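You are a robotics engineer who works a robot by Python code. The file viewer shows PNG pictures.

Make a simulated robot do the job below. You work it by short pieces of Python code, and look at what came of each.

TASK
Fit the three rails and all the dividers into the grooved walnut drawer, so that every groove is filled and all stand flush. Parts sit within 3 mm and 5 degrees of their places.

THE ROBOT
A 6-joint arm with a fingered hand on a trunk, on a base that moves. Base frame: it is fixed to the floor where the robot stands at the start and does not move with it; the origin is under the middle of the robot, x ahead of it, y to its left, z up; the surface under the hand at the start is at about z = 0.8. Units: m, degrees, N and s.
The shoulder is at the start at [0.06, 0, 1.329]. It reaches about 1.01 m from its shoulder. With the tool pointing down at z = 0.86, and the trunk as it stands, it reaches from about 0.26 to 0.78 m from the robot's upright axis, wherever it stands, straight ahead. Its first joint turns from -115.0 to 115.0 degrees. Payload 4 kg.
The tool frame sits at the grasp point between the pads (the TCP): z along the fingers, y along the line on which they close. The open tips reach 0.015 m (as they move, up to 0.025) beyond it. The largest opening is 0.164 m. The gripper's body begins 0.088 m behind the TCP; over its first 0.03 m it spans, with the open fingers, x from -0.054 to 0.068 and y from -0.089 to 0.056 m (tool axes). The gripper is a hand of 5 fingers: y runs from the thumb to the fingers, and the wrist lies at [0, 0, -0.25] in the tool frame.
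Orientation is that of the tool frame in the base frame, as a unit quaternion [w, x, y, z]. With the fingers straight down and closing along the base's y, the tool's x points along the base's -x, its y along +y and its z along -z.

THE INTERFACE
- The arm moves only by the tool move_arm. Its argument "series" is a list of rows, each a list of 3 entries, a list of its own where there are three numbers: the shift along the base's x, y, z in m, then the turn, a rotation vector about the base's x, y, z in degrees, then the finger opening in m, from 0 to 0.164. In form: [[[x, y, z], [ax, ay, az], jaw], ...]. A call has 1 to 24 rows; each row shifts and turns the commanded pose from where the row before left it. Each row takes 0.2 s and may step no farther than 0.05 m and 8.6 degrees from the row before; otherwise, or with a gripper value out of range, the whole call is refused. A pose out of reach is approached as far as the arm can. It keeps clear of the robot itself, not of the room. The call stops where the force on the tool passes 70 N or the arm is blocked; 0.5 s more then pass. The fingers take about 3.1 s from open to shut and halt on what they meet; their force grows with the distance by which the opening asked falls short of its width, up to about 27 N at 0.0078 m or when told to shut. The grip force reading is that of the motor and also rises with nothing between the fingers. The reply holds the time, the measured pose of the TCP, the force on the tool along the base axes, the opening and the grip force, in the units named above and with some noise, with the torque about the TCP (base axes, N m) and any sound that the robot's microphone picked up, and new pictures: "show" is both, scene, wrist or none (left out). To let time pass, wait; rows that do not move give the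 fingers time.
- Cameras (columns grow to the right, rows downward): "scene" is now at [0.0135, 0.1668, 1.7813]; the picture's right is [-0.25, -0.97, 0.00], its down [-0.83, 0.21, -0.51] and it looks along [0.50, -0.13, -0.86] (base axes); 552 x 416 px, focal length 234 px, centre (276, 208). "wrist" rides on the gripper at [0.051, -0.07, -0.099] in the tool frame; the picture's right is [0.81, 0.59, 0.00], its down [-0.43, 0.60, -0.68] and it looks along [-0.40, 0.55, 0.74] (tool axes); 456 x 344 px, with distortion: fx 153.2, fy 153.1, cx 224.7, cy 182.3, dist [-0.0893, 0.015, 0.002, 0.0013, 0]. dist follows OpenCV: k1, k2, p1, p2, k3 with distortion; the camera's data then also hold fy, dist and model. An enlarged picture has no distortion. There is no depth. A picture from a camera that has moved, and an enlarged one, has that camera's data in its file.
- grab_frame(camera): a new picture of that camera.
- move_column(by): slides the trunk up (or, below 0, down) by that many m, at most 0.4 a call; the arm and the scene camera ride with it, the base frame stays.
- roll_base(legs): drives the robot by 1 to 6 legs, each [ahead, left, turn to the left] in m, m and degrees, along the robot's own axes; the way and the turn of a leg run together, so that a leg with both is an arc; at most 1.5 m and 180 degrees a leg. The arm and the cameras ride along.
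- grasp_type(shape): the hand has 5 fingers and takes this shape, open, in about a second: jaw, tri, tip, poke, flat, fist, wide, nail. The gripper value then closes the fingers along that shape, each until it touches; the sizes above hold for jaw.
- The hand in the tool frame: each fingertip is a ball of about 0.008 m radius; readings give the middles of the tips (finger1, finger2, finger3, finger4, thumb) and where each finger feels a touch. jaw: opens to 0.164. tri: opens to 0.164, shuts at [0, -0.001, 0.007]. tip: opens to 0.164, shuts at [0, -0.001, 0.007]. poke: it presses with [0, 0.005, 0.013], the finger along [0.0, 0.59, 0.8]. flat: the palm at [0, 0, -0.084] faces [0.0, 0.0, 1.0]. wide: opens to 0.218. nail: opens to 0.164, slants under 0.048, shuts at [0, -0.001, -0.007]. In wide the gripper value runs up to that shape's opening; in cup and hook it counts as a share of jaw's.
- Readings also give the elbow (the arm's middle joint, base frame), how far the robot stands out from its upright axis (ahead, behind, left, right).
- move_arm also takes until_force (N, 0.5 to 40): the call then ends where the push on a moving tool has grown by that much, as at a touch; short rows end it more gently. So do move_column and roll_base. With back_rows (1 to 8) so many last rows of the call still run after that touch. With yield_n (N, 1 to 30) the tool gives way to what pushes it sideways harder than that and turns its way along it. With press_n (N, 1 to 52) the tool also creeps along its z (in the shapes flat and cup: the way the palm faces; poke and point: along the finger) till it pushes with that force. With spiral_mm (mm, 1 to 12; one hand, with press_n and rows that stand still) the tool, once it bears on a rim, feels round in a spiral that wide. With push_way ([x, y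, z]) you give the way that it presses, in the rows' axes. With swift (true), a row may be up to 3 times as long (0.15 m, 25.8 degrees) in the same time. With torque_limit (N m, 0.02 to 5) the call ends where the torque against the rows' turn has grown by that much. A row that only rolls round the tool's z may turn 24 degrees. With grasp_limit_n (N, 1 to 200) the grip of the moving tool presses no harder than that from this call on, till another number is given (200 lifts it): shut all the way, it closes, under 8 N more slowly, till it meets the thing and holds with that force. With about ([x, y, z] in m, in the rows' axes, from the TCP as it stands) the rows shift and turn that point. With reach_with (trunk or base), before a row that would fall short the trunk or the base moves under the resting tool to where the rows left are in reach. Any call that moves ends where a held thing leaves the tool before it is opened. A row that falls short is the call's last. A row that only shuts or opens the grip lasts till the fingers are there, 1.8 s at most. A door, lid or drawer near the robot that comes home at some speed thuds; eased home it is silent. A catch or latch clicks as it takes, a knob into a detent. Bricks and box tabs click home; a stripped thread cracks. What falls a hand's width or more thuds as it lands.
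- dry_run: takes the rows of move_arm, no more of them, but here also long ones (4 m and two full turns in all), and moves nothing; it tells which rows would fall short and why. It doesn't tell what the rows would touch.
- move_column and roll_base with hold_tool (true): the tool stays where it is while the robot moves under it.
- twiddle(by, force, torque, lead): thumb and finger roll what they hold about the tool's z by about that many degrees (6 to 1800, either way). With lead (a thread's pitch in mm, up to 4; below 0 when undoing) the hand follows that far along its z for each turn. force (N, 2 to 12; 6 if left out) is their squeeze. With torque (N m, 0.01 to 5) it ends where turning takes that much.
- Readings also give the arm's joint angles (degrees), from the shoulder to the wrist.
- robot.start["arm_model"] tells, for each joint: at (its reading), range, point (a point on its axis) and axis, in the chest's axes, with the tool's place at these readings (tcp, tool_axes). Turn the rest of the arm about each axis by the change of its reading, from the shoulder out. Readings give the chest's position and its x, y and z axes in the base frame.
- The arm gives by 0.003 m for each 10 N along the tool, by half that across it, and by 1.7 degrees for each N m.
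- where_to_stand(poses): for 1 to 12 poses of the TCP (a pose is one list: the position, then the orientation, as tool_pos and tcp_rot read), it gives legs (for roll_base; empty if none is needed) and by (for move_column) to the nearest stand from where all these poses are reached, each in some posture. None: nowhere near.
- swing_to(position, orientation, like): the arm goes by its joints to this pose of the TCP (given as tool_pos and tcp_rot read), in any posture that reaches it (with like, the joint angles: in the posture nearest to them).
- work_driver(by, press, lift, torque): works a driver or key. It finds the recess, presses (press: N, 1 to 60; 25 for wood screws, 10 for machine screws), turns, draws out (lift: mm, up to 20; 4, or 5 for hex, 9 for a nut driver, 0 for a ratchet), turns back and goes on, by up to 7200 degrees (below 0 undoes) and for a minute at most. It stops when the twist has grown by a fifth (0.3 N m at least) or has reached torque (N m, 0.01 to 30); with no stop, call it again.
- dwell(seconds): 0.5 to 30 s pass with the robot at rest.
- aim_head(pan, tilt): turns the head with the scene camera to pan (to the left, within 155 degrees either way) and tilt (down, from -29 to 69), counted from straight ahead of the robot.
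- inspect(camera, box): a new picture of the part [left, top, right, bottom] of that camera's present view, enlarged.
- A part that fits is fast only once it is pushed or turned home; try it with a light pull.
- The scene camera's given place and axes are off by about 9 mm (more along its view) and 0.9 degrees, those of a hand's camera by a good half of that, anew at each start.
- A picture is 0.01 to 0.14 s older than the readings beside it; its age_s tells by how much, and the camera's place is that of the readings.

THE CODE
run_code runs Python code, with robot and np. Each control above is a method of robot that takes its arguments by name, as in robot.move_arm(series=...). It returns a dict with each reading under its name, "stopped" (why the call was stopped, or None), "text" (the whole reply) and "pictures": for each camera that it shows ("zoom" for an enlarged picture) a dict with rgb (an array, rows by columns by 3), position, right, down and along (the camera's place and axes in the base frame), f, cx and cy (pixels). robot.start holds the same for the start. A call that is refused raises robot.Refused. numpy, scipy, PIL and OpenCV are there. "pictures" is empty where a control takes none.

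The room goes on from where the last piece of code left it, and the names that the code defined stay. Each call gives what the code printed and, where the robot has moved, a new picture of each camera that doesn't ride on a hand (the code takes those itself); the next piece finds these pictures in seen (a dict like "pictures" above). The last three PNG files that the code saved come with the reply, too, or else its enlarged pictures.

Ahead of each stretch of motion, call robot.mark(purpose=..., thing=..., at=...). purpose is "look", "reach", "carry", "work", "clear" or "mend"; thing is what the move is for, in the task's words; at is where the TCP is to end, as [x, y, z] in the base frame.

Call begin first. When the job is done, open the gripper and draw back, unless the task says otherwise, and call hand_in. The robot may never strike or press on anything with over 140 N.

Request:
begin()

```text
The code runs in /workdir/runs/start0.
time: 0.0
tool_pos: [0.4036, -0.29, 1.1235]
tcp_rot: [-0.001, 0.001, 1.0, 0.0]
force: [-0.1, 0.0, 0.5]
moment: [-0.03, -0.04, 0.01]
finger_gap: 0.164
grip_force: 0.0
shape: jaw
fingertips: [[0.0849, -0.0275, 0.0067], [0.0537, 0.0727, 0.0068], [-0.0539, 0.073, 0.0072], [-0.0847, -0.0279, 0.0072], [0.0003, -0.0896, 0.0072]]
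joint angles: [40.3, 18.7, 0.0, 119.6, 0.0, 41.7, -130.3]
elbow: [0.1743, -0.0964, 1.6481]
trunk travel left (down, up): [-0.857, 0.133]
robot x, y, heading: [-0.0001, 0.0006, 0.1]
stands out: [0.5, 0.308, 0.308, 0.389]
chest position: [0.0003, -0.0003, 1.3283]
chest axes: [[1.0, 0.0, -0.0009], [0.0, 1.0, 0.0002], [0.0009, -0.0002, 1.0]]
head pan, tilt: [-14.3, 59.2]
at 0 s; pictures: scene
```

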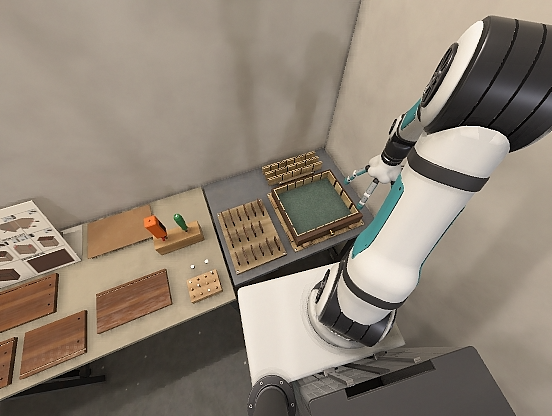

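```python
from PIL import Image
print(robot.start.keys())
print(robot.start['arm_model'])
p=robot.start['pictures']['scene']
print({k:v for k,v in p.items() if k!='rgb'})
r=robot.inspect(camera='scene',box=[205,140,385,290])
z=r['pictures']['zoom']; print({k:v for k,v in z.items() if k!='rgb'}, z['rgb'].shape)
Image.fromarray(z['rgb']).save('a.png')
r=robot.grab_frame(camera='wrist')
z=r['pictures']['wrist']; print({k:v for k,v in z.items() if k!='rgb'}, z['rgb'].shape)
Image.fromarray(z['rgb']).resize((912,688)).save('b.png')
```

```text
dict_keys(['stopped', 'text', 'time', 'tool_pos', 'tcp_rot', 'force', 'moment', 'finger_gap', 'grip_force', 'shape', 'fingertips', 'joint angles', 'elbow', 'trunk travel left (down, up)', 'robot x, y, heading', 'stands out', 'chest position', 'chest axes', 'head pan, tilt', 'pictures', 'arm_model'])
{'at': [40.28, 18.74, 0.0, 119.56, -0.01, 41.7, -130.27], 'range': [[-112.0, 112.0], [-18.0, 155.0], [0.0, 0.0], [2.0, 147.0], [-164.0, 164.0], [-81.0, 81.0], [-172.0, 172.0]], 'point': [[0.0589, 0.0002, -0.0996], [0.0588, 0.0002, 0.0004], [0.0847, -0.0217, 0.1006], [0.1732, -0.0968, 0.322], [0.2611, -0.1713, 0.2515], [0.4008, -0.2895, 0.0464], [0.4008, -0.2895, -0.0236]], 'axis': [[0.0009, -0.0002, -1.0], [0.6465, 0.7629, 0.0004], [0.0, 0.0, 0.0], [0.6465, 0.7629, 0.0004], [0.5082, -0.4302, -0.7461], [0.6464, 0.763, 0.0003], [0.0008, -0.0003, -1.0]], 'slides': [False, False, False, False, False, False, False], 'tcp': [0.401, -0.2896, -0.2036], 'tool_axes': [[-1.0, -0.0001, -0.0008], [-0.0001, 1.0, -0.0003], [0.0008, -0.0003, -1.0]]}
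{'position': array([0.0135, 0.1668, 1.7813]), 'right': array([-0.2463, -0.9692,  0.    ]), 'down': array([-0.8327,  0.2116, -0.5118]), 'along': array([ 0.496 , -0.1261, -0.8591]), 'f': 233.8, 'cx': 276.0, 'cy': 208.0, 'age_s': 0.023}
{'position': array([0.0135, 0.1668, 1.7813]), 'right': array([-0.2463, -0.9692,  0.    ]), 'down': array([-0.8327,  0.2116, -0.5118]), 'along': array([ 0.496 , -0.1261, -0.8591]), 'f': 648.4, 'cx': 223.3, 'cy': 188.6, 'age_s': 0.023} (416, 552, 3)
{'position': array([ 0.3525, -0.3587,  1.2219]), 'right': array([-0.809 ,  0.5878,  0.0011]), 'down': array([0.433 , 0.5947, 0.6774]), 'along': array([ 0.3976,  0.5485, -0.7356]), 'f': 153.2, 'cx': 224.7, 'cy': 182.3, 'fy': 153.1, 'dist': array([-0.0893,  0.015 ,  0.002 ,  0.0013,  0.    ]), 'model': 'radial', 'age_s': 0.024} (344, 456, 3)
at 0 s; pictures: a.png, b.png
```

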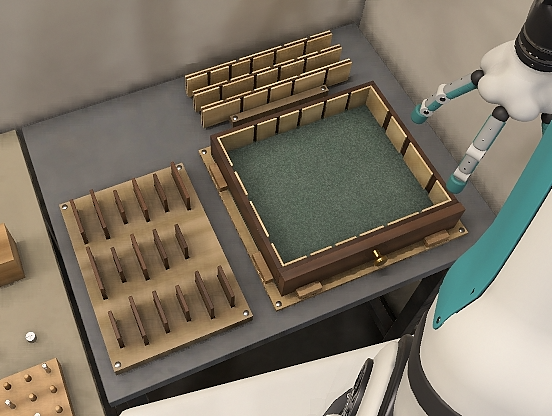

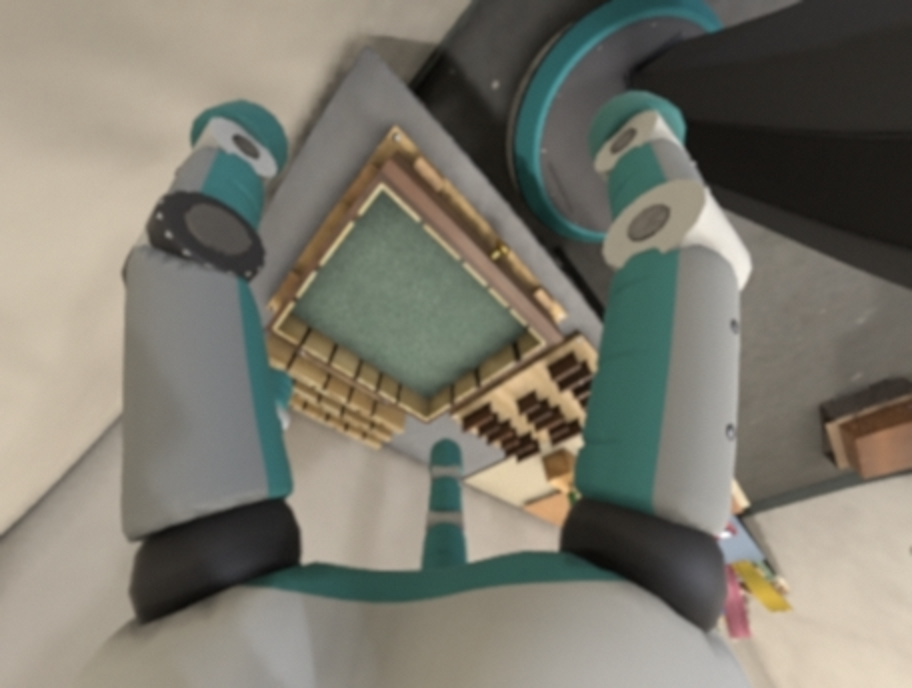

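```python
def zoom(cam,box,name,scale=2):
    r=robot.inspect(camera=cam,box=box)
    z=r['pictures']['zoom']
    im=Image.fromarray(z['rgb'])
    im=im.resize((im.width*scale,im.height*scale),Image.BICUBIC)
    im.save(name)
    print(name,{k:v for k,v in z.items() if k!='rgb'})
    return z
zR=zoom('scene',[255,140,347,209],'a.png')
zD=zoom('scene',[262,162,372,252],'b.png')
zV=zoom('scene',[205,192,305,280],'c.png')
```

```text
a.png {'position': array([0.0135, 0.1668, 1.7813]), 'right': array([-0.2463, -0.9692,  0.    ]), 'down': array([-0.8327,  0.2116, -0.5118]), 'along': array([ 0.496 , -0.1261, -0.8591]), 'f': 1402.7, 'cx': 126.0, 'cy': 409.0, 'age_s': 0.023}
b.png {'position': array([0.0135, 0.1668, 1.7813]), 'right': array([-0.2463, -0.9692,  0.    ]), 'down': array([-0.8327,  0.2116, -0.5118]), 'along': array([ 0.496 , -0.1261, -0.8591]), 'f': 1080.6, 'cx': 86.5, 'cy': 212.6, 'age_s': 0.023}
c.png {'position': array([0.0135, 0.1668, 1.7813]), 'right': array([-0.2463, -0.9692,  0.    ]), 'down': array([-0.8327,  0.2116, -0.5118]), 'along': array([ 0.496 , -0.1261, -0.8591]), 'f': 1105.1, 'cx': 375.3, 'cy': 75.6, 'age_s': 0.023}
at 0 s; pictures: a.png, b.png, c.png
```

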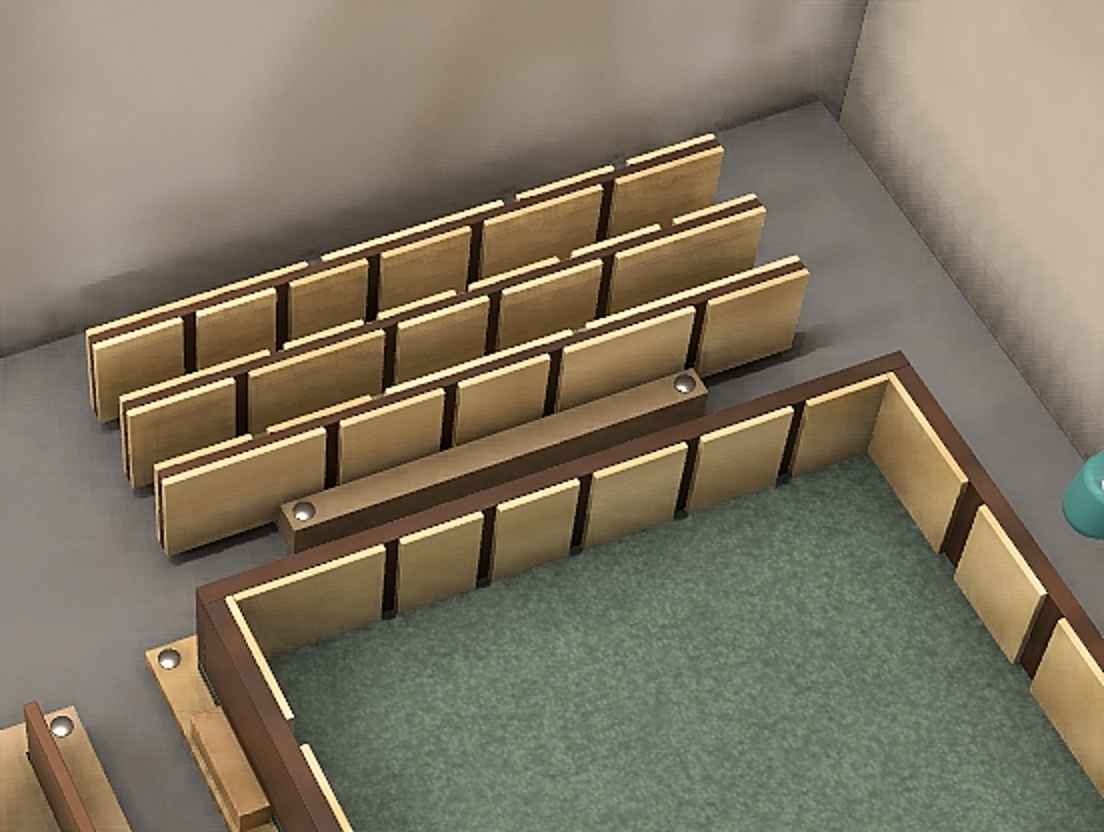

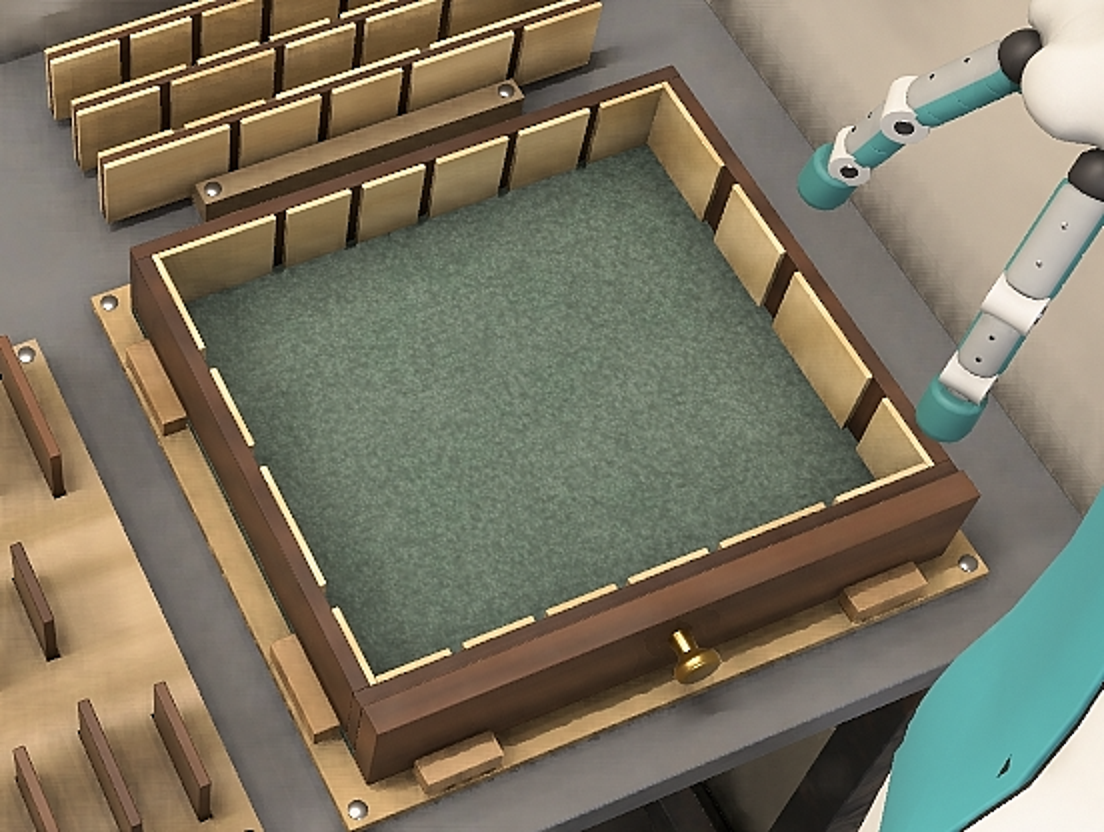

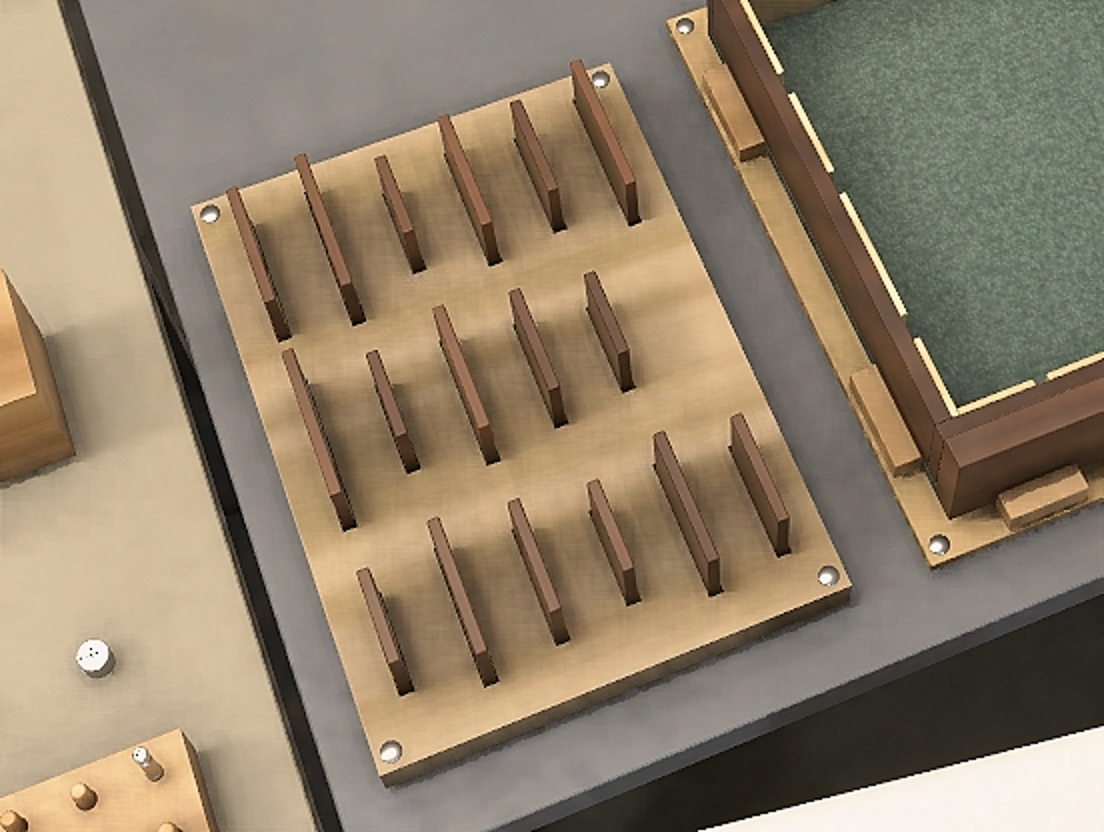

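```python
import cv2, pickle
from scipy.spatial.transform import Rotation as Rot
def proj(c,P):
    P=np.asarray(P,float); d=P-c['position']
    x=d@c['right']; y=d@c['down']; z=d@c['along']
    x=x/z; y=y/z
    if 'dist' in c and c['dist'] is not None:
        k1,k2,p1,p2,k3=c['dist']; r2=x*x+y*y; s=1+k1*r2+k2*r2*r2+k3*r2**3
        x,y=x*s+2*p1*x*y+p2*(r2+2*x*x), y*s+p1*(r2+2*y*y)+2*p2*x*y
    return np.stack([c['f']*x+c['cx'],c.get('fy',c['f'])*y+c['cy']],-1)
def ray(c,u,v):
    d=c['along']+c['right']*(u-c['cx'])/c['f']+c['down']*(v-c['cy'])/c.get('fy',c['f'])
    return d/np.linalg.norm(d)
def onz(c,u,v,z):
    d=ray(c,u,v); return c['position']+d*(z-c['position'][2])/d[2]
def tiles(cam,boxes):
    return [robot.inspect(camera=cam,box=[int(x) for x in b])['pictures']['zoom'] for b in boxes]
def rect(cs,z,xr,yr,res=0.0005):
    # top view: up = +x, left = +y
    xs=np.arange(xr[1],xr[0],-res); ys=np.arange(yr[1],yr[0],-res)
    X,Y=np.meshgrid(xs,ys,indexing='ij'); P=np.stack([X,Y,np.full_like(X,z)],-1)
    acc=np.zeros(X.shape+(3,)); W=np.zeros(X.shape)
    for c in cs:
        uv=proj(c,P).astype(np.float32); h,w=c['rgb'].shape[:2]
        im=cv2.remap(c['rgb'],uv[...,0]-0.5,uv[...,1]-0.5,cv2.INTER_CUBIC)
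        m=np.clip(np.minimum(np.minimum(uv[...,0]-2,w-2-uv[...,0]),np.minimum(uv[...,1]-2,h-2-uv[...,1])),0,20)*(((P-c['position'])@c['along'])>0)
        acc+=im*m[...,None]; W+=m
    return (acc/np.maximum(W,1e-6)[...,None]).astype(np.uint8)
S0=tiles('scene',[[x,y,x+92,y+69] for x in (205,245,285) for y in (142,180,215)])
W0=tiles('wrist',[[x,y,x+76,y+57] for x in (125,185,245) for y in (55,100,145,185)])
print([(c['f'],c['cx'],c['cy']) for c in S0[:3]],[(c['f'],c['cx'],c['cy']) for c in W0[:3]])
Image.fromarray(rect(S0,0.86,(0.25,0.80),(-0.35,0.35),0.0006)).save('a.png')
Image.fromarray(rect(W0,0.86,(0.25,0.80),(-0.35,0.35),0.0006)).save('b.png')
```

```text
[(1402.7, 426.0, 397.0), (1402.7, 426.0, 169.0), (1402.7, 426.0, -41.0)] [(759.5, 563.6, 704.4), (839.3, 586.8, 485.7), (864.0, 590.1, 226.7)]
at 0 s; pictures: a.png, b.png
```

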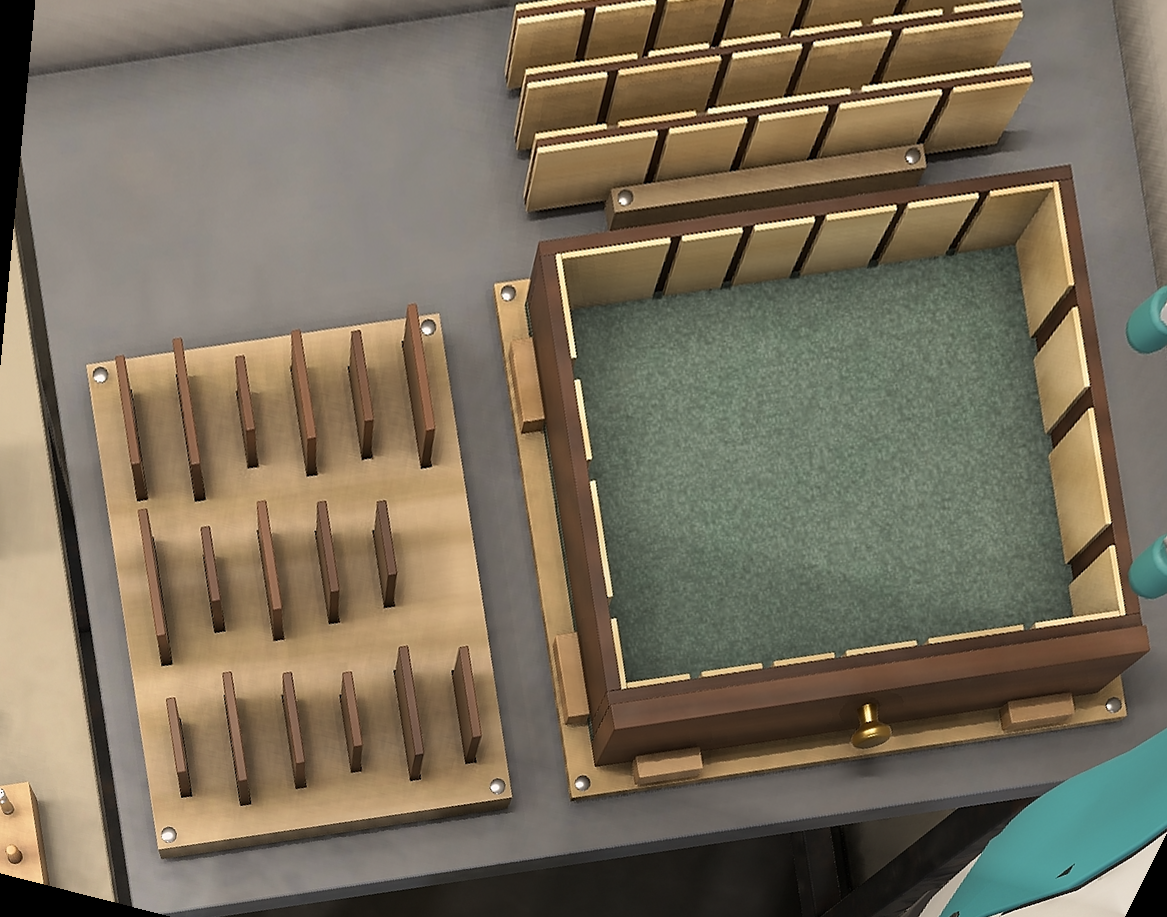

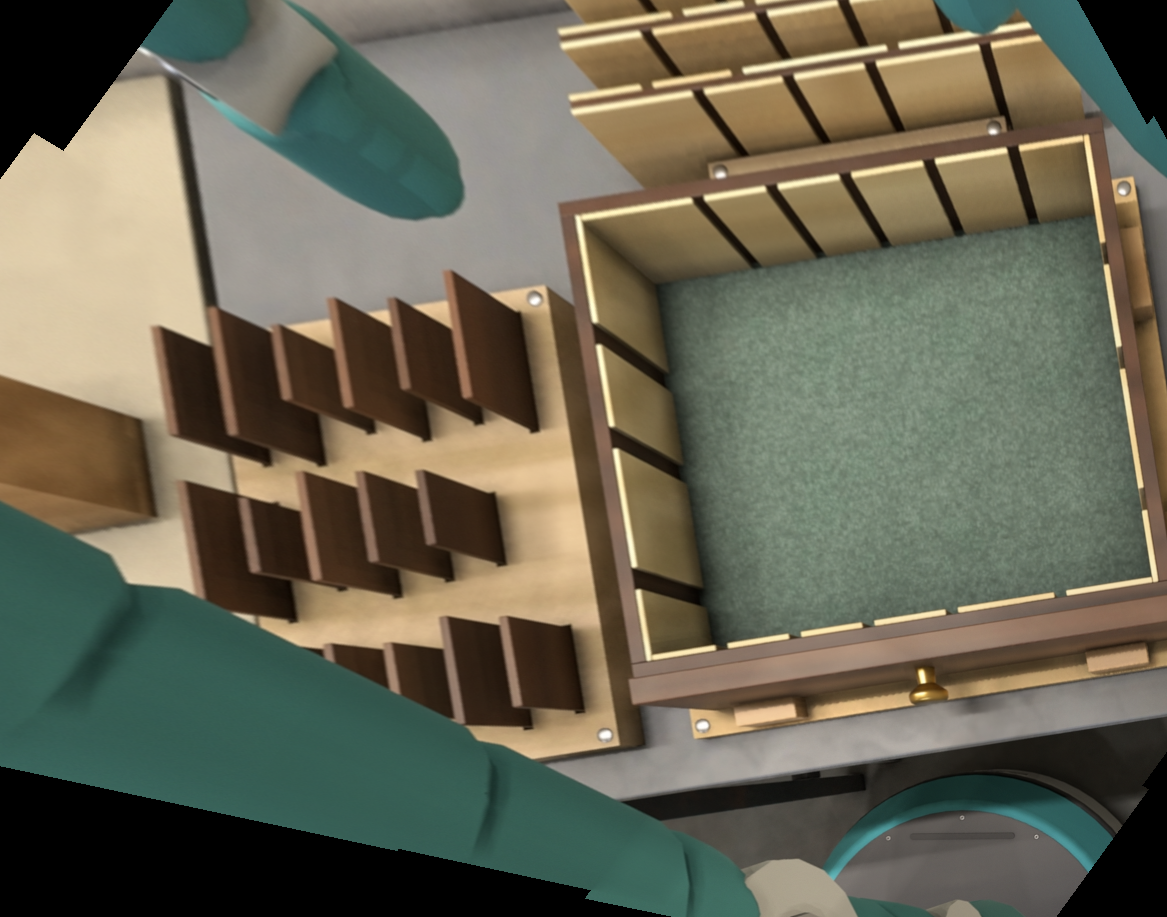

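```python
def rectf(cs,z,o,th,ur,vr,res=0.0005,raw=False):
    # top view in a frame at o turned by th (deg): up=+u, left=+v ; pixel (col,row) centre -> v=vr[1]-col*res, u=ur[1]-row*res
    us=np.arange(ur[1],ur[0],-res); vs=np.arange(vr[1],vr[0],-res)
    U,V=np.meshgrid(us,vs,indexing='ij'); c_,s_=np.cos(np.radians(th)),np.sin(np.radians(th))
    P=np.stack([o[0]+c_*U-s_*V,o[1]+s_*U+c_*V,np.full_like(U,z)],-1)
    return sample(cs,P)
def sample(cs,P):
    acc=np.zeros(P.shape); W=np.zeros(P.shape[:2])
    for c in cs:
        uv=proj(c,P).astype(np.float32); h,w=c['rgb'].shape[:2]
        im=cv2.remap(c['rgb'],uv[...,0]-PO,uv[...,1]-PO,cv2.INTER_CUBIC)
        m=np.clip(np.minimum(np.minimum(uv[...,0]-2,w-2-uv[...,0]),np.minimum(uv[...,1]-2,h-2-uv[...,1])),0,20)*(((P-c['position'])@c['along'])>0)
        acc+=im*m[...,None]; W+=m
    return (acc/np.maximum(W,1e-6)[...,None]).astype(np.uint8)
PO=0.5
im=rectf(S0,0.875,(0.55,-0.15),8.0,(-0.17,0.29),(-0.19,0.19),0.00035)
Image.fromarray(im).save('a.png'); print(im.shape)
im=rectf(S0,0.875,(0.55,-0.15),8.0,(0.08,0.29),(-0.19,0.19),0.00025)
Image.fromarray(im).save('b.png'); print(im.shape)
for P in ([0.82,-0.11,0.87],[0.79,-0.11,0.87],[0.75,-0.11,0.87]):
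    q=(Rot.from_euler('z',-82,degrees=True)*Rot.from_quat([0,1,0,0])).as_quat()
    try:
        r=robot.where_to_stand(poses=[P+[q[3],q[0],q[1],q[2]],P[:2]+[0.96]+[q[3],q[0],q[1],q[2]],[0.38,-0.1,0.87]+[0,0,1,0],[0.35,0.22,0.87]+[0,0,1,0]])
        print(r['text'])
    except Exception as e: print(e)
```

```text
(1315, 1086, 3)
(840, 1520, 3)
legs: [[0.15, -0.075, 0.0]]
by: 0.1
legs: [[0.15, -0.075, 0.0]]
by: 0.1
legs: [[0.15, -0.075, 0.0]]
by: 0.1
at 0 s; pictures: scene, a.png, b.png
```

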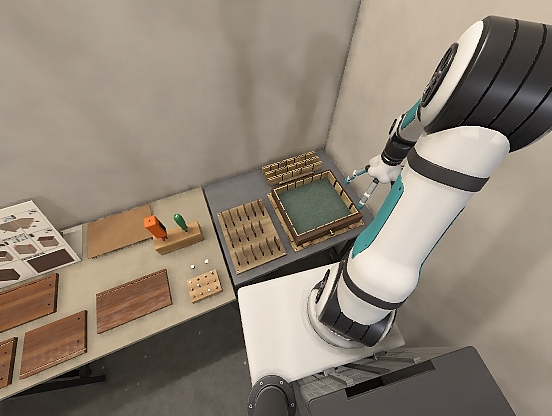

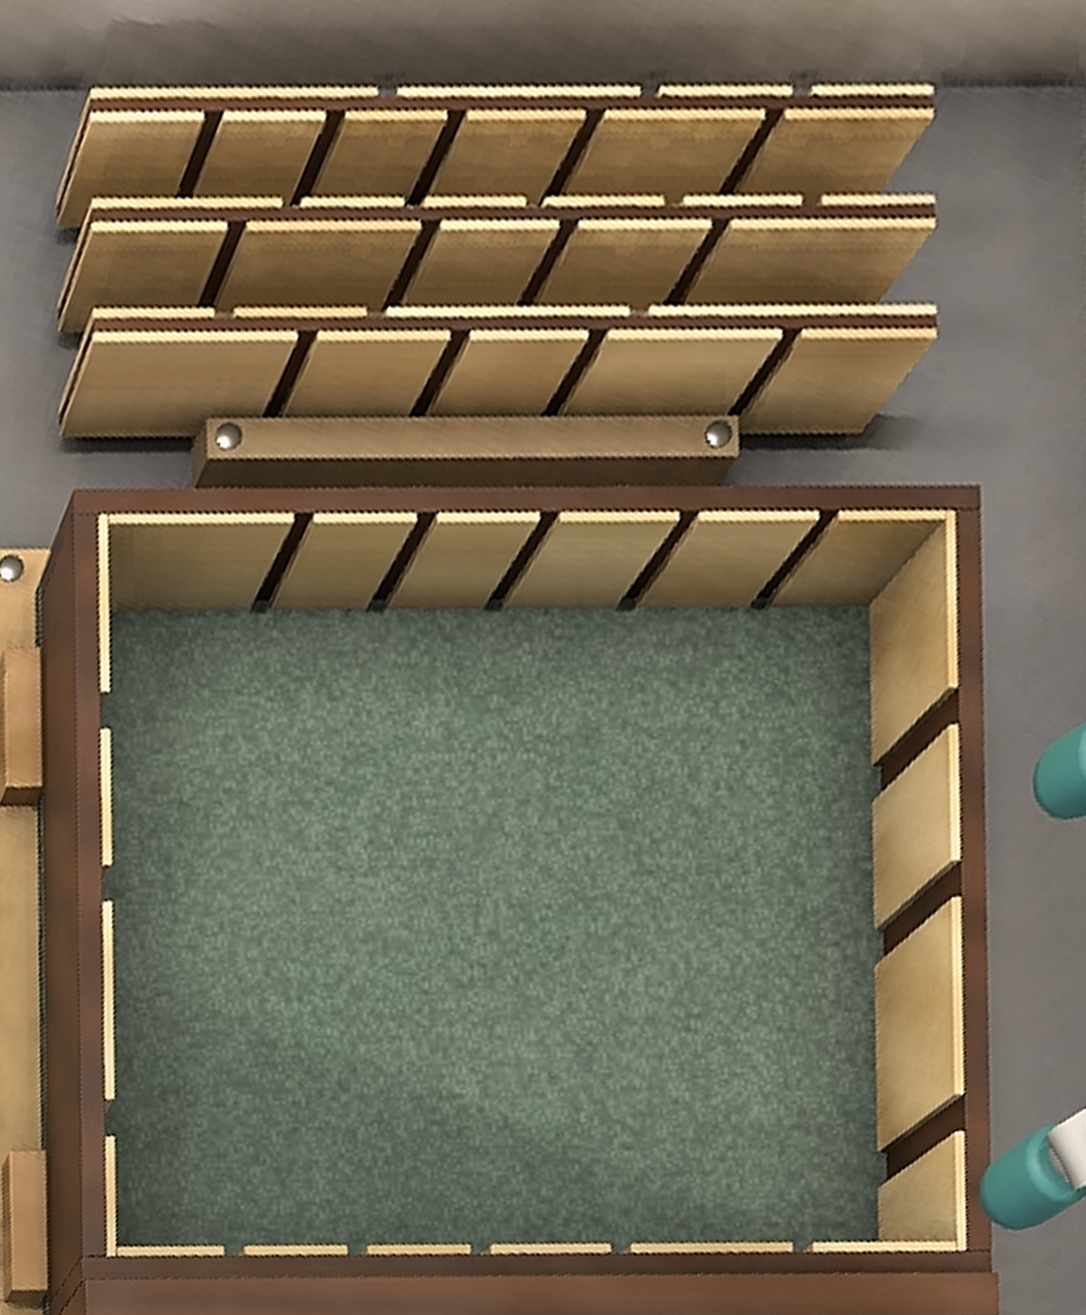

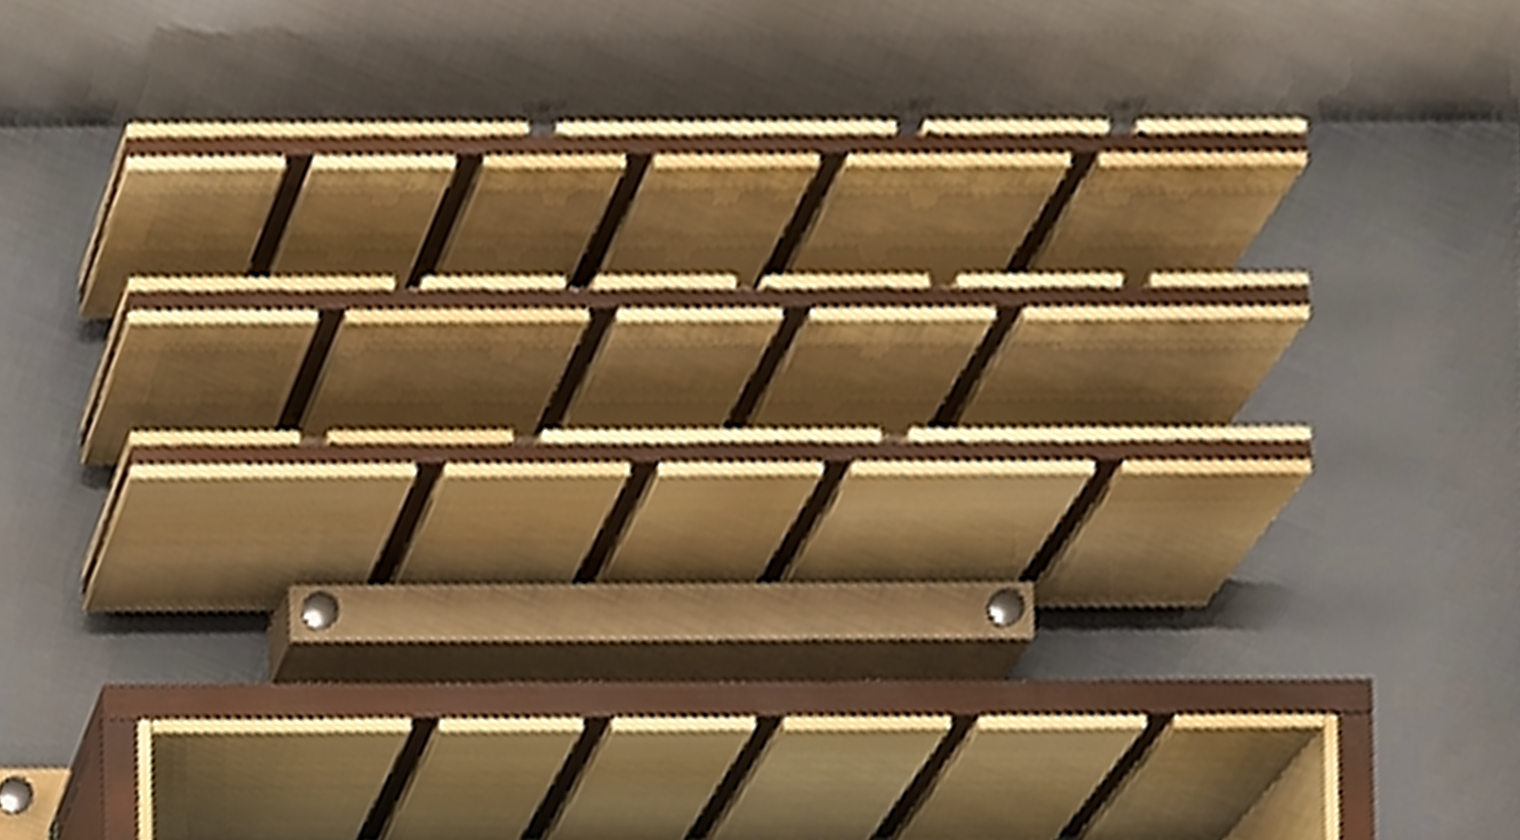

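```python
z1=zoom('wrist',[170,0,350,150],'a.png')
z2=zoom('scene',[225,215,385,335],'b.png')
Wf=robot.grab_frame(camera='wrist')['pictures']['wrist']
Sf=robot.grab_frame(camera='scene')['pictures']['scene']
im=np.hstack([rectf([z1],0.0,(0,0),0,(-0.2,1.0),(-0.7,0.7),0.002),rectf([z2],0.0,(0,0),0,(-0.2,1.0),(-0.7,0.7),0.002)])
im=np.clip((im/255.)**0.5*255,0,255).astype(np.uint8)
Image.fromarray(im).save('c.png')
```

```text
a.png {'position': array([ 0.3525, -0.3587,  1.2219]), 'right': array([-0.809 ,  0.5878,  0.0011]), 'down': array([0.433 , 0.5947, 0.6774]), 'along': array([ 0.3976,  0.5485, -0.7356]), 'f': 296.1, 'cx': 149.4, 'cy': 409.7, 'age_s': 0.024}
b.png {'position': array([0.0135, 0.1668, 1.7813]), 'right': array([-0.2463, -0.9692,  0.    ]), 'down': array([-0.8327,  0.2116, -0.5118]), 'along': array([ 0.496 , -0.1261, -0.8591]), 'f': 806.5, 'cx': 175.9, 'cy': -23.2, 'age_s': 0.023}
at 0 s; pictures: a.png, b.png, c.png
```

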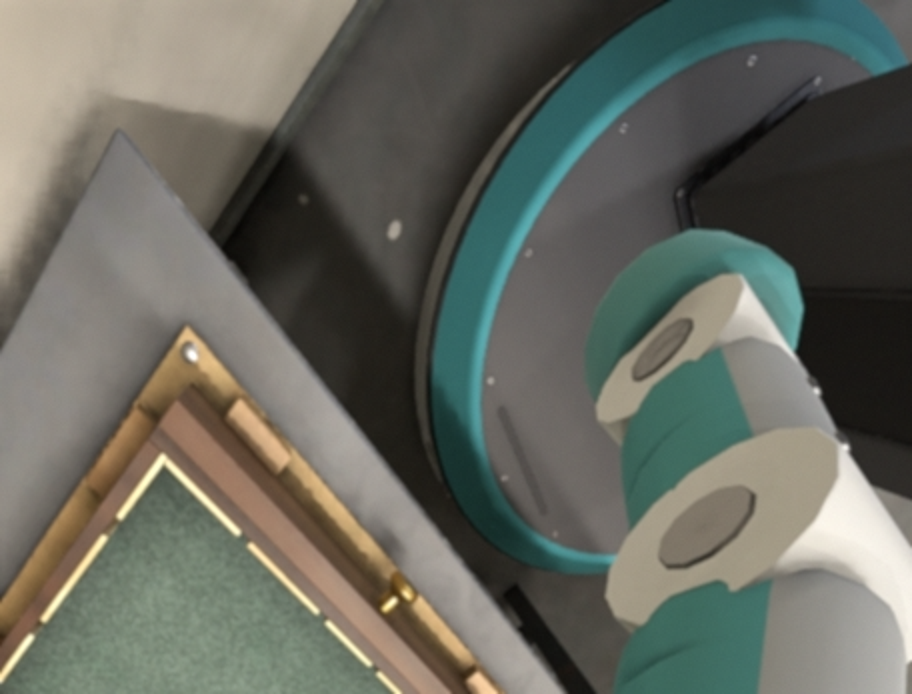

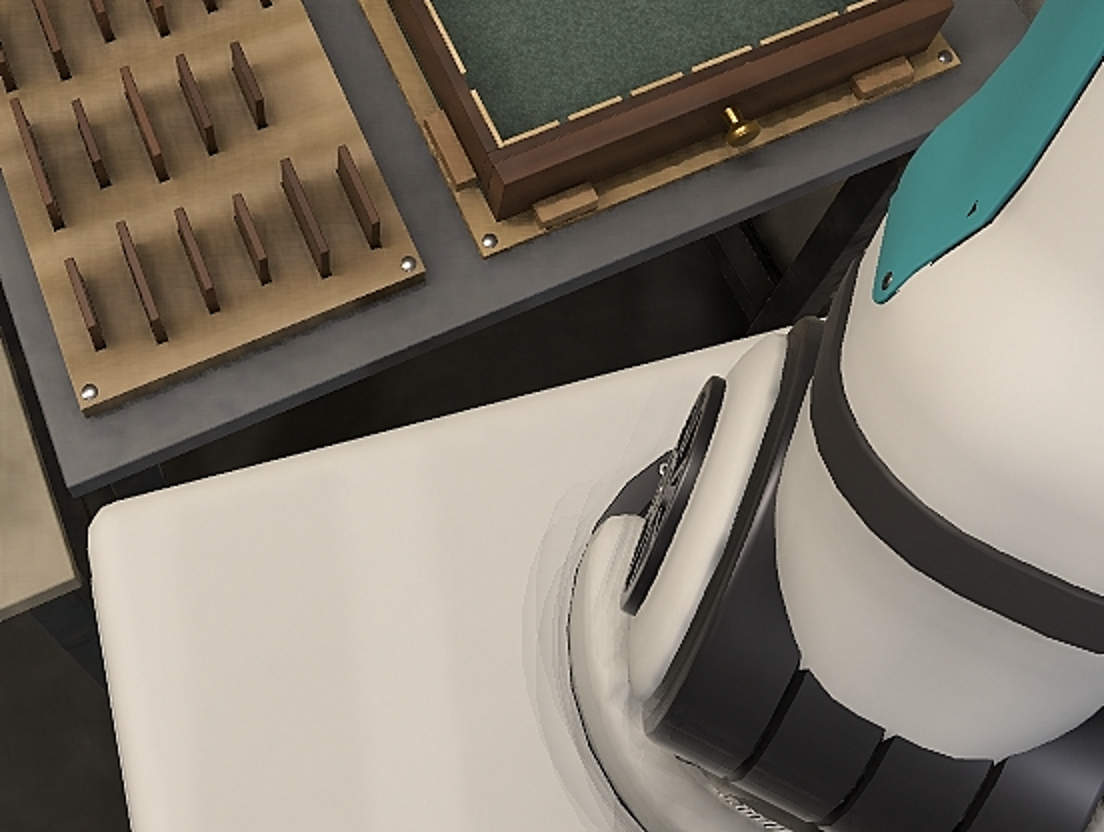

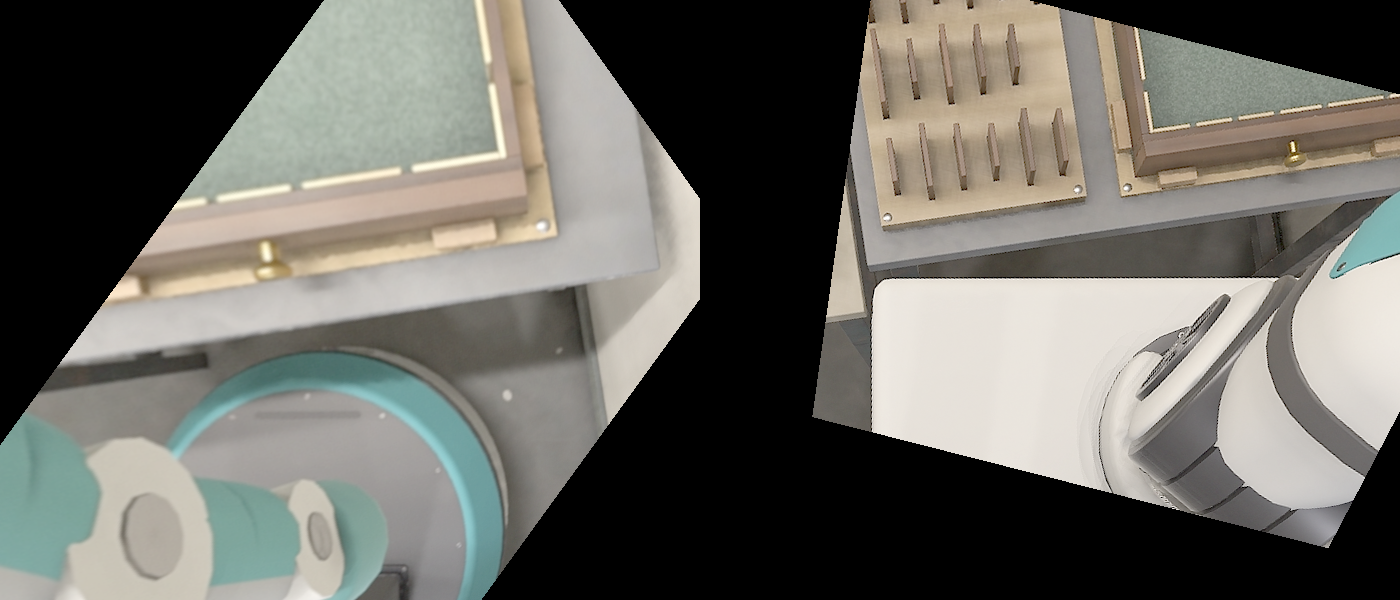

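```python
def toD(P,o=(0.55,-0.15),th=8.0):
    c_,s_=np.cos(np.radians(th)),np.sin(np.radians(th)); d=np.asarray(P)[...,:2]-o
    return np.stack([c_*d[...,0]+s_*d[...,1],-s_*d[...,0]+c_*d[...,1]],-1)
for nm,(u,v) in dict(tablecorner=(820/2,100/2),back=(0,358/2),right=(1100/2,455/2)).items():
    print(nm,toD(onz(zR,u,v,0.8)))
for z in (0.8,0.7,0.6,0.5): print('room corner',z,toD(onz(zR,843/2,120/2,z)),toD(onz(zR,868/2,0,z)))
for u,v in [(215,238),(355,5),(228,250),(385,5)]: print('wall foot',toD(onz(z1,u/2,v/2,0.0)),toD(onz(z1,u/2,v/2,0.08)))
print('table fr corner',toD(onz(z1,60,65,0.8)))
print('leg',onz(z1,512/2,595/2,0))
z3=zoom('scene',[280,110,372,179],'a.png')
z4=zoom('wrist',[150,185,270,275],'b.png')
```

```text
tablecorner [ 0.32203891 -0.23773549]
back [0.32049084 0.18061188]
right [ 0.08461784 -0.2499481 ]
room corner 0.8 [ 0.30623769 -0.24167744] [ 0.37305767 -0.29175195]
room corner 0.7 [ 0.38709232 -0.30588418] [ 0.46072163 -0.36106157]
room corner 0.6 [ 0.46794694 -0.37009091] [ 0.5483856  -0.43037118]
room corner 0.5 [ 0.54880157 -0.43429765] [ 0.63604956 -0.4996808 ]
wall foot [-0.16388405 -0.29212835] [-0.16786076 -0.28473356]
wall foot [-0.44575113 -0.30617194] [-0.4312735 -0.2978577]
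wall foot [-0.16806076 -0.2703775 ] [-0.17176402 -0.26440679]
wall foot [-0.4724685  -0.28038153] [-0.45624163 -0.27375583]
table fr corner [-0.19923694 -0.27253656]
leg [0.28138789 0.30007747 0.        ]
a.png {'position': array([0.0135, 0.1668, 1.7813]), 'right': array([-0.2463, -0.9692,  0.    ]), 'down': array([-0.8327,  0.2116, -0.5118]), 'along': array([ 0.496 , -0.1261, -0.8591]), 'f': 1402.7, 'cx': -24.0, 'cy': 589.0, 'age_s': 0.023}
b.png {'position': array([ 0.3525, -0.3587,  1.2219]), 'right': array([-0.809 ,  0.5878,  0.0011]), 'down': array([0.433 , 0.5947, 0.6774]), 'along': array([ 0.3976,  0.5485, -0.7356]), 'f': 554.7, 'cx': 285.9, 'cy': -8.2, 'age_s': 0.024}
at 0 s; pictures: a.png, b.png
```

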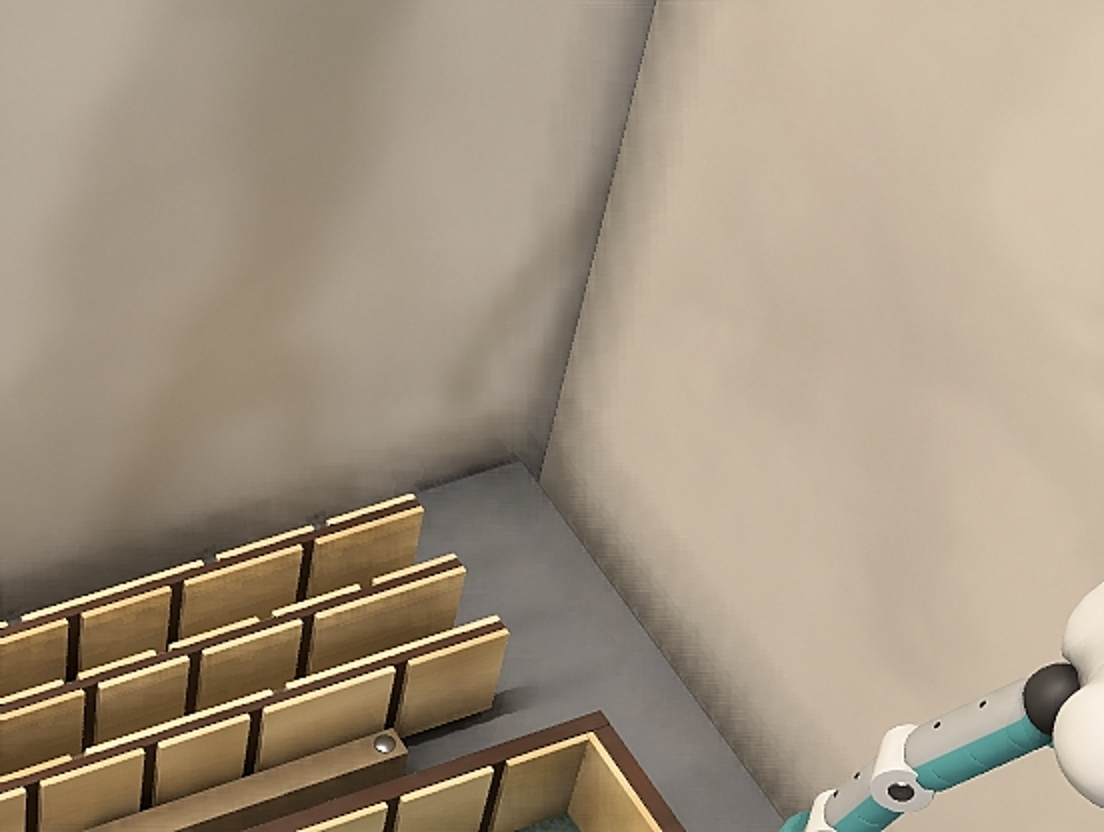

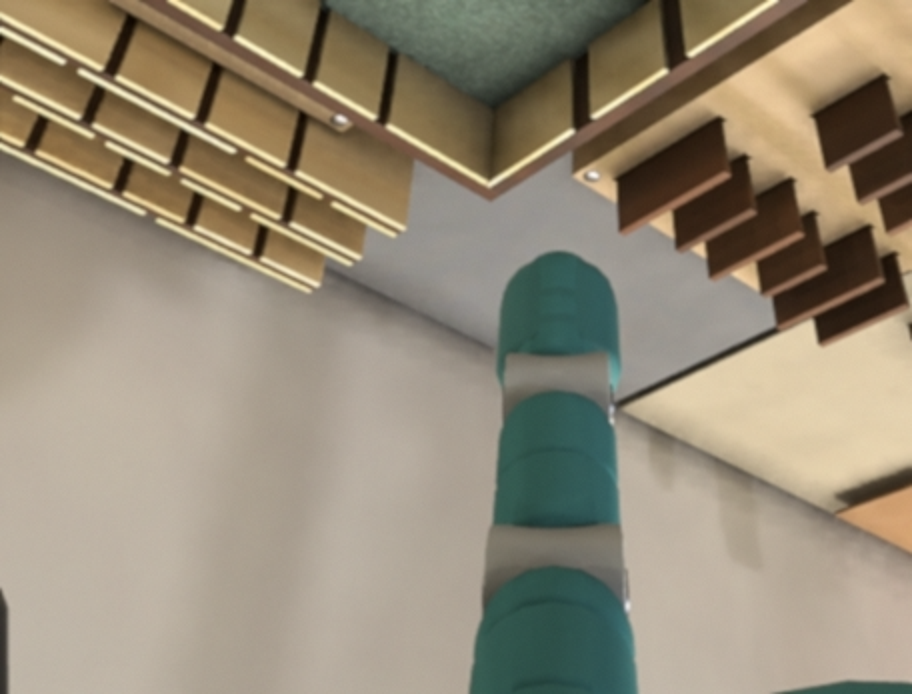

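```python
robot.mark(purpose='reach',thing='rails',at=[0.81,-0.10,0.86])
r=robot.roll_base(legs=[[0.08,-0.045,8.0]])
print(r['text'])
r=robot.grasp_type(shape='tri')
print(r['text'])
w=robot.grab_frame(camera='wrist')['pictures']['wrist']
Image.fromarray(w['rgb']).resize((912,688)).save('a.png')
```

```text
time: 1.6
tool_pos: [0.5222, -0.2712, 1.1229]
tcp_rot: [-0.001, -0.071, 0.998, 0.0]
force: [-0.2, 0.1, 0.5]
moment: [-0.02, 0.01, 0.01]
finger_gap: 0.164
grip_force: 0.1
shape: jaw
fingertips: [[0.0849, -0.0275, 0.0067], [0.0537, 0.0727, 0.0068], [-0.0539, 0.073, 0.0072], [-0.0847, -0.0279, 0.0072], [0.0003, -0.0896, 0.0072]]
joint angles: [40.2, 18.8, 0.0, 119.5, -0.1, 41.8, -130.2]
elbow: [0.27, -0.1131, 1.649]
trunk travel left (down, up): [-0.857, 0.133]
robot x, y, heading: [0.0818, -0.0402, 7.9]
stands out: [0.5, 0.351, 0.308, 0.389]
chest position: [0.0849, -0.0397, 1.3291]
chest axes: [[0.9902, 0.1399, -0.0014], [-0.1399, 0.9902, 0.0004], [0.0014, -0.0003, 1.0]]
head pan, tilt: [-14.3, 59.2]
time: 2.5
tool_pos: [0.5223, -0.2701, 1.1235]
tcp_rot: [-0.001, -0.07, 0.998, 0.0]
force: [0.6, 0.8, -0.8]
moment: [0.05, 0.0, 0.01]
finger_gap: 0.164
grip_force: 0.1
shape: tri
fingertips: [[0.1085, -0.0345, -0.0085], [0.0537, 0.0727, 0.0068], [-0.0539, 0.073, 0.0072], [-0.109, -0.0345, -0.0082], [0.0003, -0.0896, 0.0072]]
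joint angles: [40.3, 18.7, 0.0, 119.5, 0.0, 41.8, -130.2]
elbow: [0.2676, -0.1097, 1.6496]
trunk travel left (down, up): [-0.857, 0.133]
robot x, y, heading: [0.0818, -0.0403, 7.9]
stands out: [0.526, 0.351, 0.308, 0.389]
chest position: [0.0847, -0.0395, 1.3291]
chest axes: [[0.9902, 0.1398, -0.0009], [-0.1398, 0.9902, 0.0002], [0.0009, -0.0001, 1.0]]
head pan, tilt: [-14.3, 59.2]
at 2 s; pictures: scene, a.png
```

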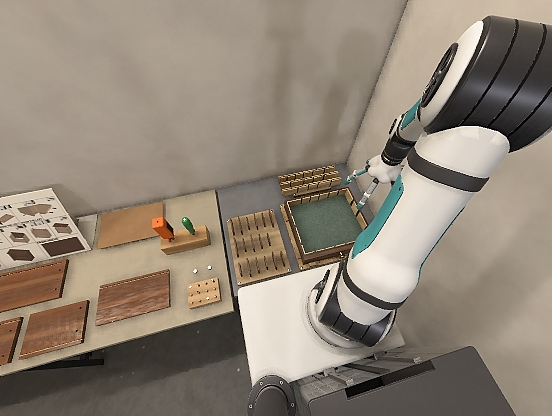

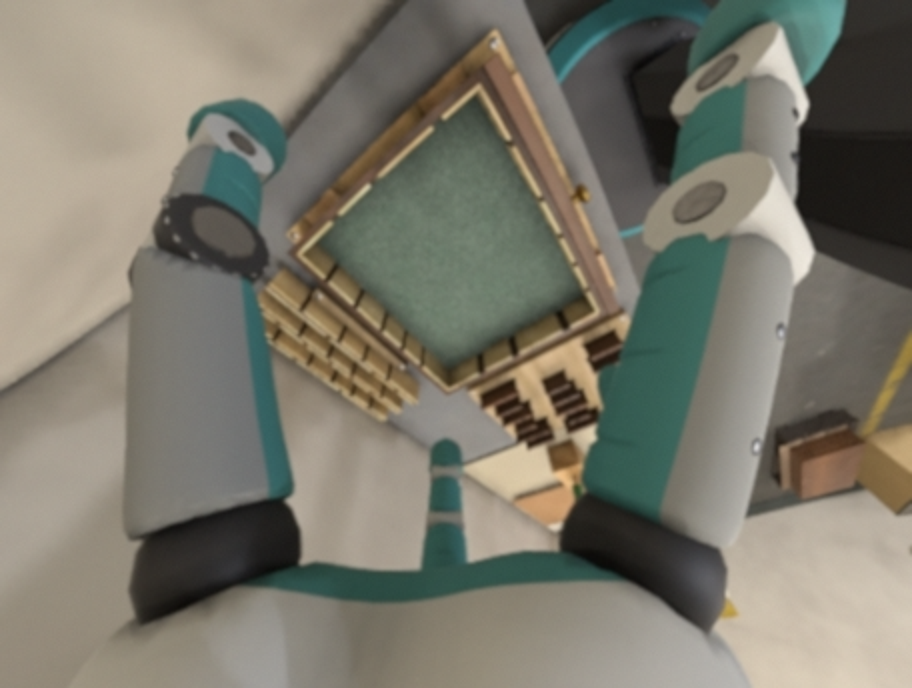

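```python
def Rq(q): return Rot.from_quat([q[1],q[2],q[3],q[0]])
def Rpsi(psi): return Rot.from_euler('z',psi,degrees=True)*Rot.from_quat([0,1,0,0])
def camR(c): return np.stack([c['right'],c['down'],c['along']],1)
for i in range(4):
    r=robot.grab_frame(camera='wrist'); c=r['pictures']['wrist']
    print(list(r.keys()) if i==0 else '', r.get('time'), r.get('tool_pos'), r.get('tcp_rot'), c['position'], c['along'], c['right'], c['age_s'])
print(r['text'])
import time
t=time.time()
Wa=tiles('wrist',[[x,y,x+76,y+57] for x in (125,190,255) for y in (10,60,110,160)])
print(time.time()-t)
Image.fromarray(rectf(Wa,0.875,(0.55,-0.15),8.0,(-0.2,0.29),(-0.22,0.22),0.0004)).save('a.png')
zoom('wrist',[205,20,281,77],'b.png')
zoom('wrist',[80,35,156,92],'c.png');
```

```text
['stopped', 'text', 'taken', 'pictures'] None None None [ 0.4841 -0.3451  1.2227] [ 0.3169  0.5972 -0.7368] [-0.8827  0.47    0.0013] 0.032
 None None None [ 0.4841 -0.3451  1.2227] [ 0.3169  0.5972 -0.7368] [-0.8827  0.47    0.0013] 0.032
 None None None [ 0.4841 -0.3451  1.2227] [ 0.3169  0.5972 -0.7368] [-0.8827  0.47    0.0013] 0.032
 None None None [ 0.4841 -0.3451  1.2227] [ 0.3169  0.5972 -0.7368] [-0.8827  0.47    0.0013] 0.032
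taken
5.595158576965332
b.png {'position': array([ 0.4841, -0.3451,  1.2227]), 'right': array([-0.8827,  0.47  ,  0.0013]), 'down': array([0.3471, 0.65  , 0.6761]), 'along': array([ 0.3169,  0.5972, -0.7368]), 'f': 739.6, 'cx': 130.0, 'cy': 881.1, 'age_s': 0.032}
c.png {'position': array([ 0.4841, -0.3451,  1.2227]), 'right': array([-0.8827,  0.47  ,  0.0013]), 'down': array([0.3471, 0.65  , 0.6761]), 'along': array([ 0.3169,  0.5972, -0.7368]), 'f': 700.1, 'cx': 777.8, 'cy': 783.6, 'age_s': 0.032}
at 2 s; pictures: a.png, b.png, c.png
```

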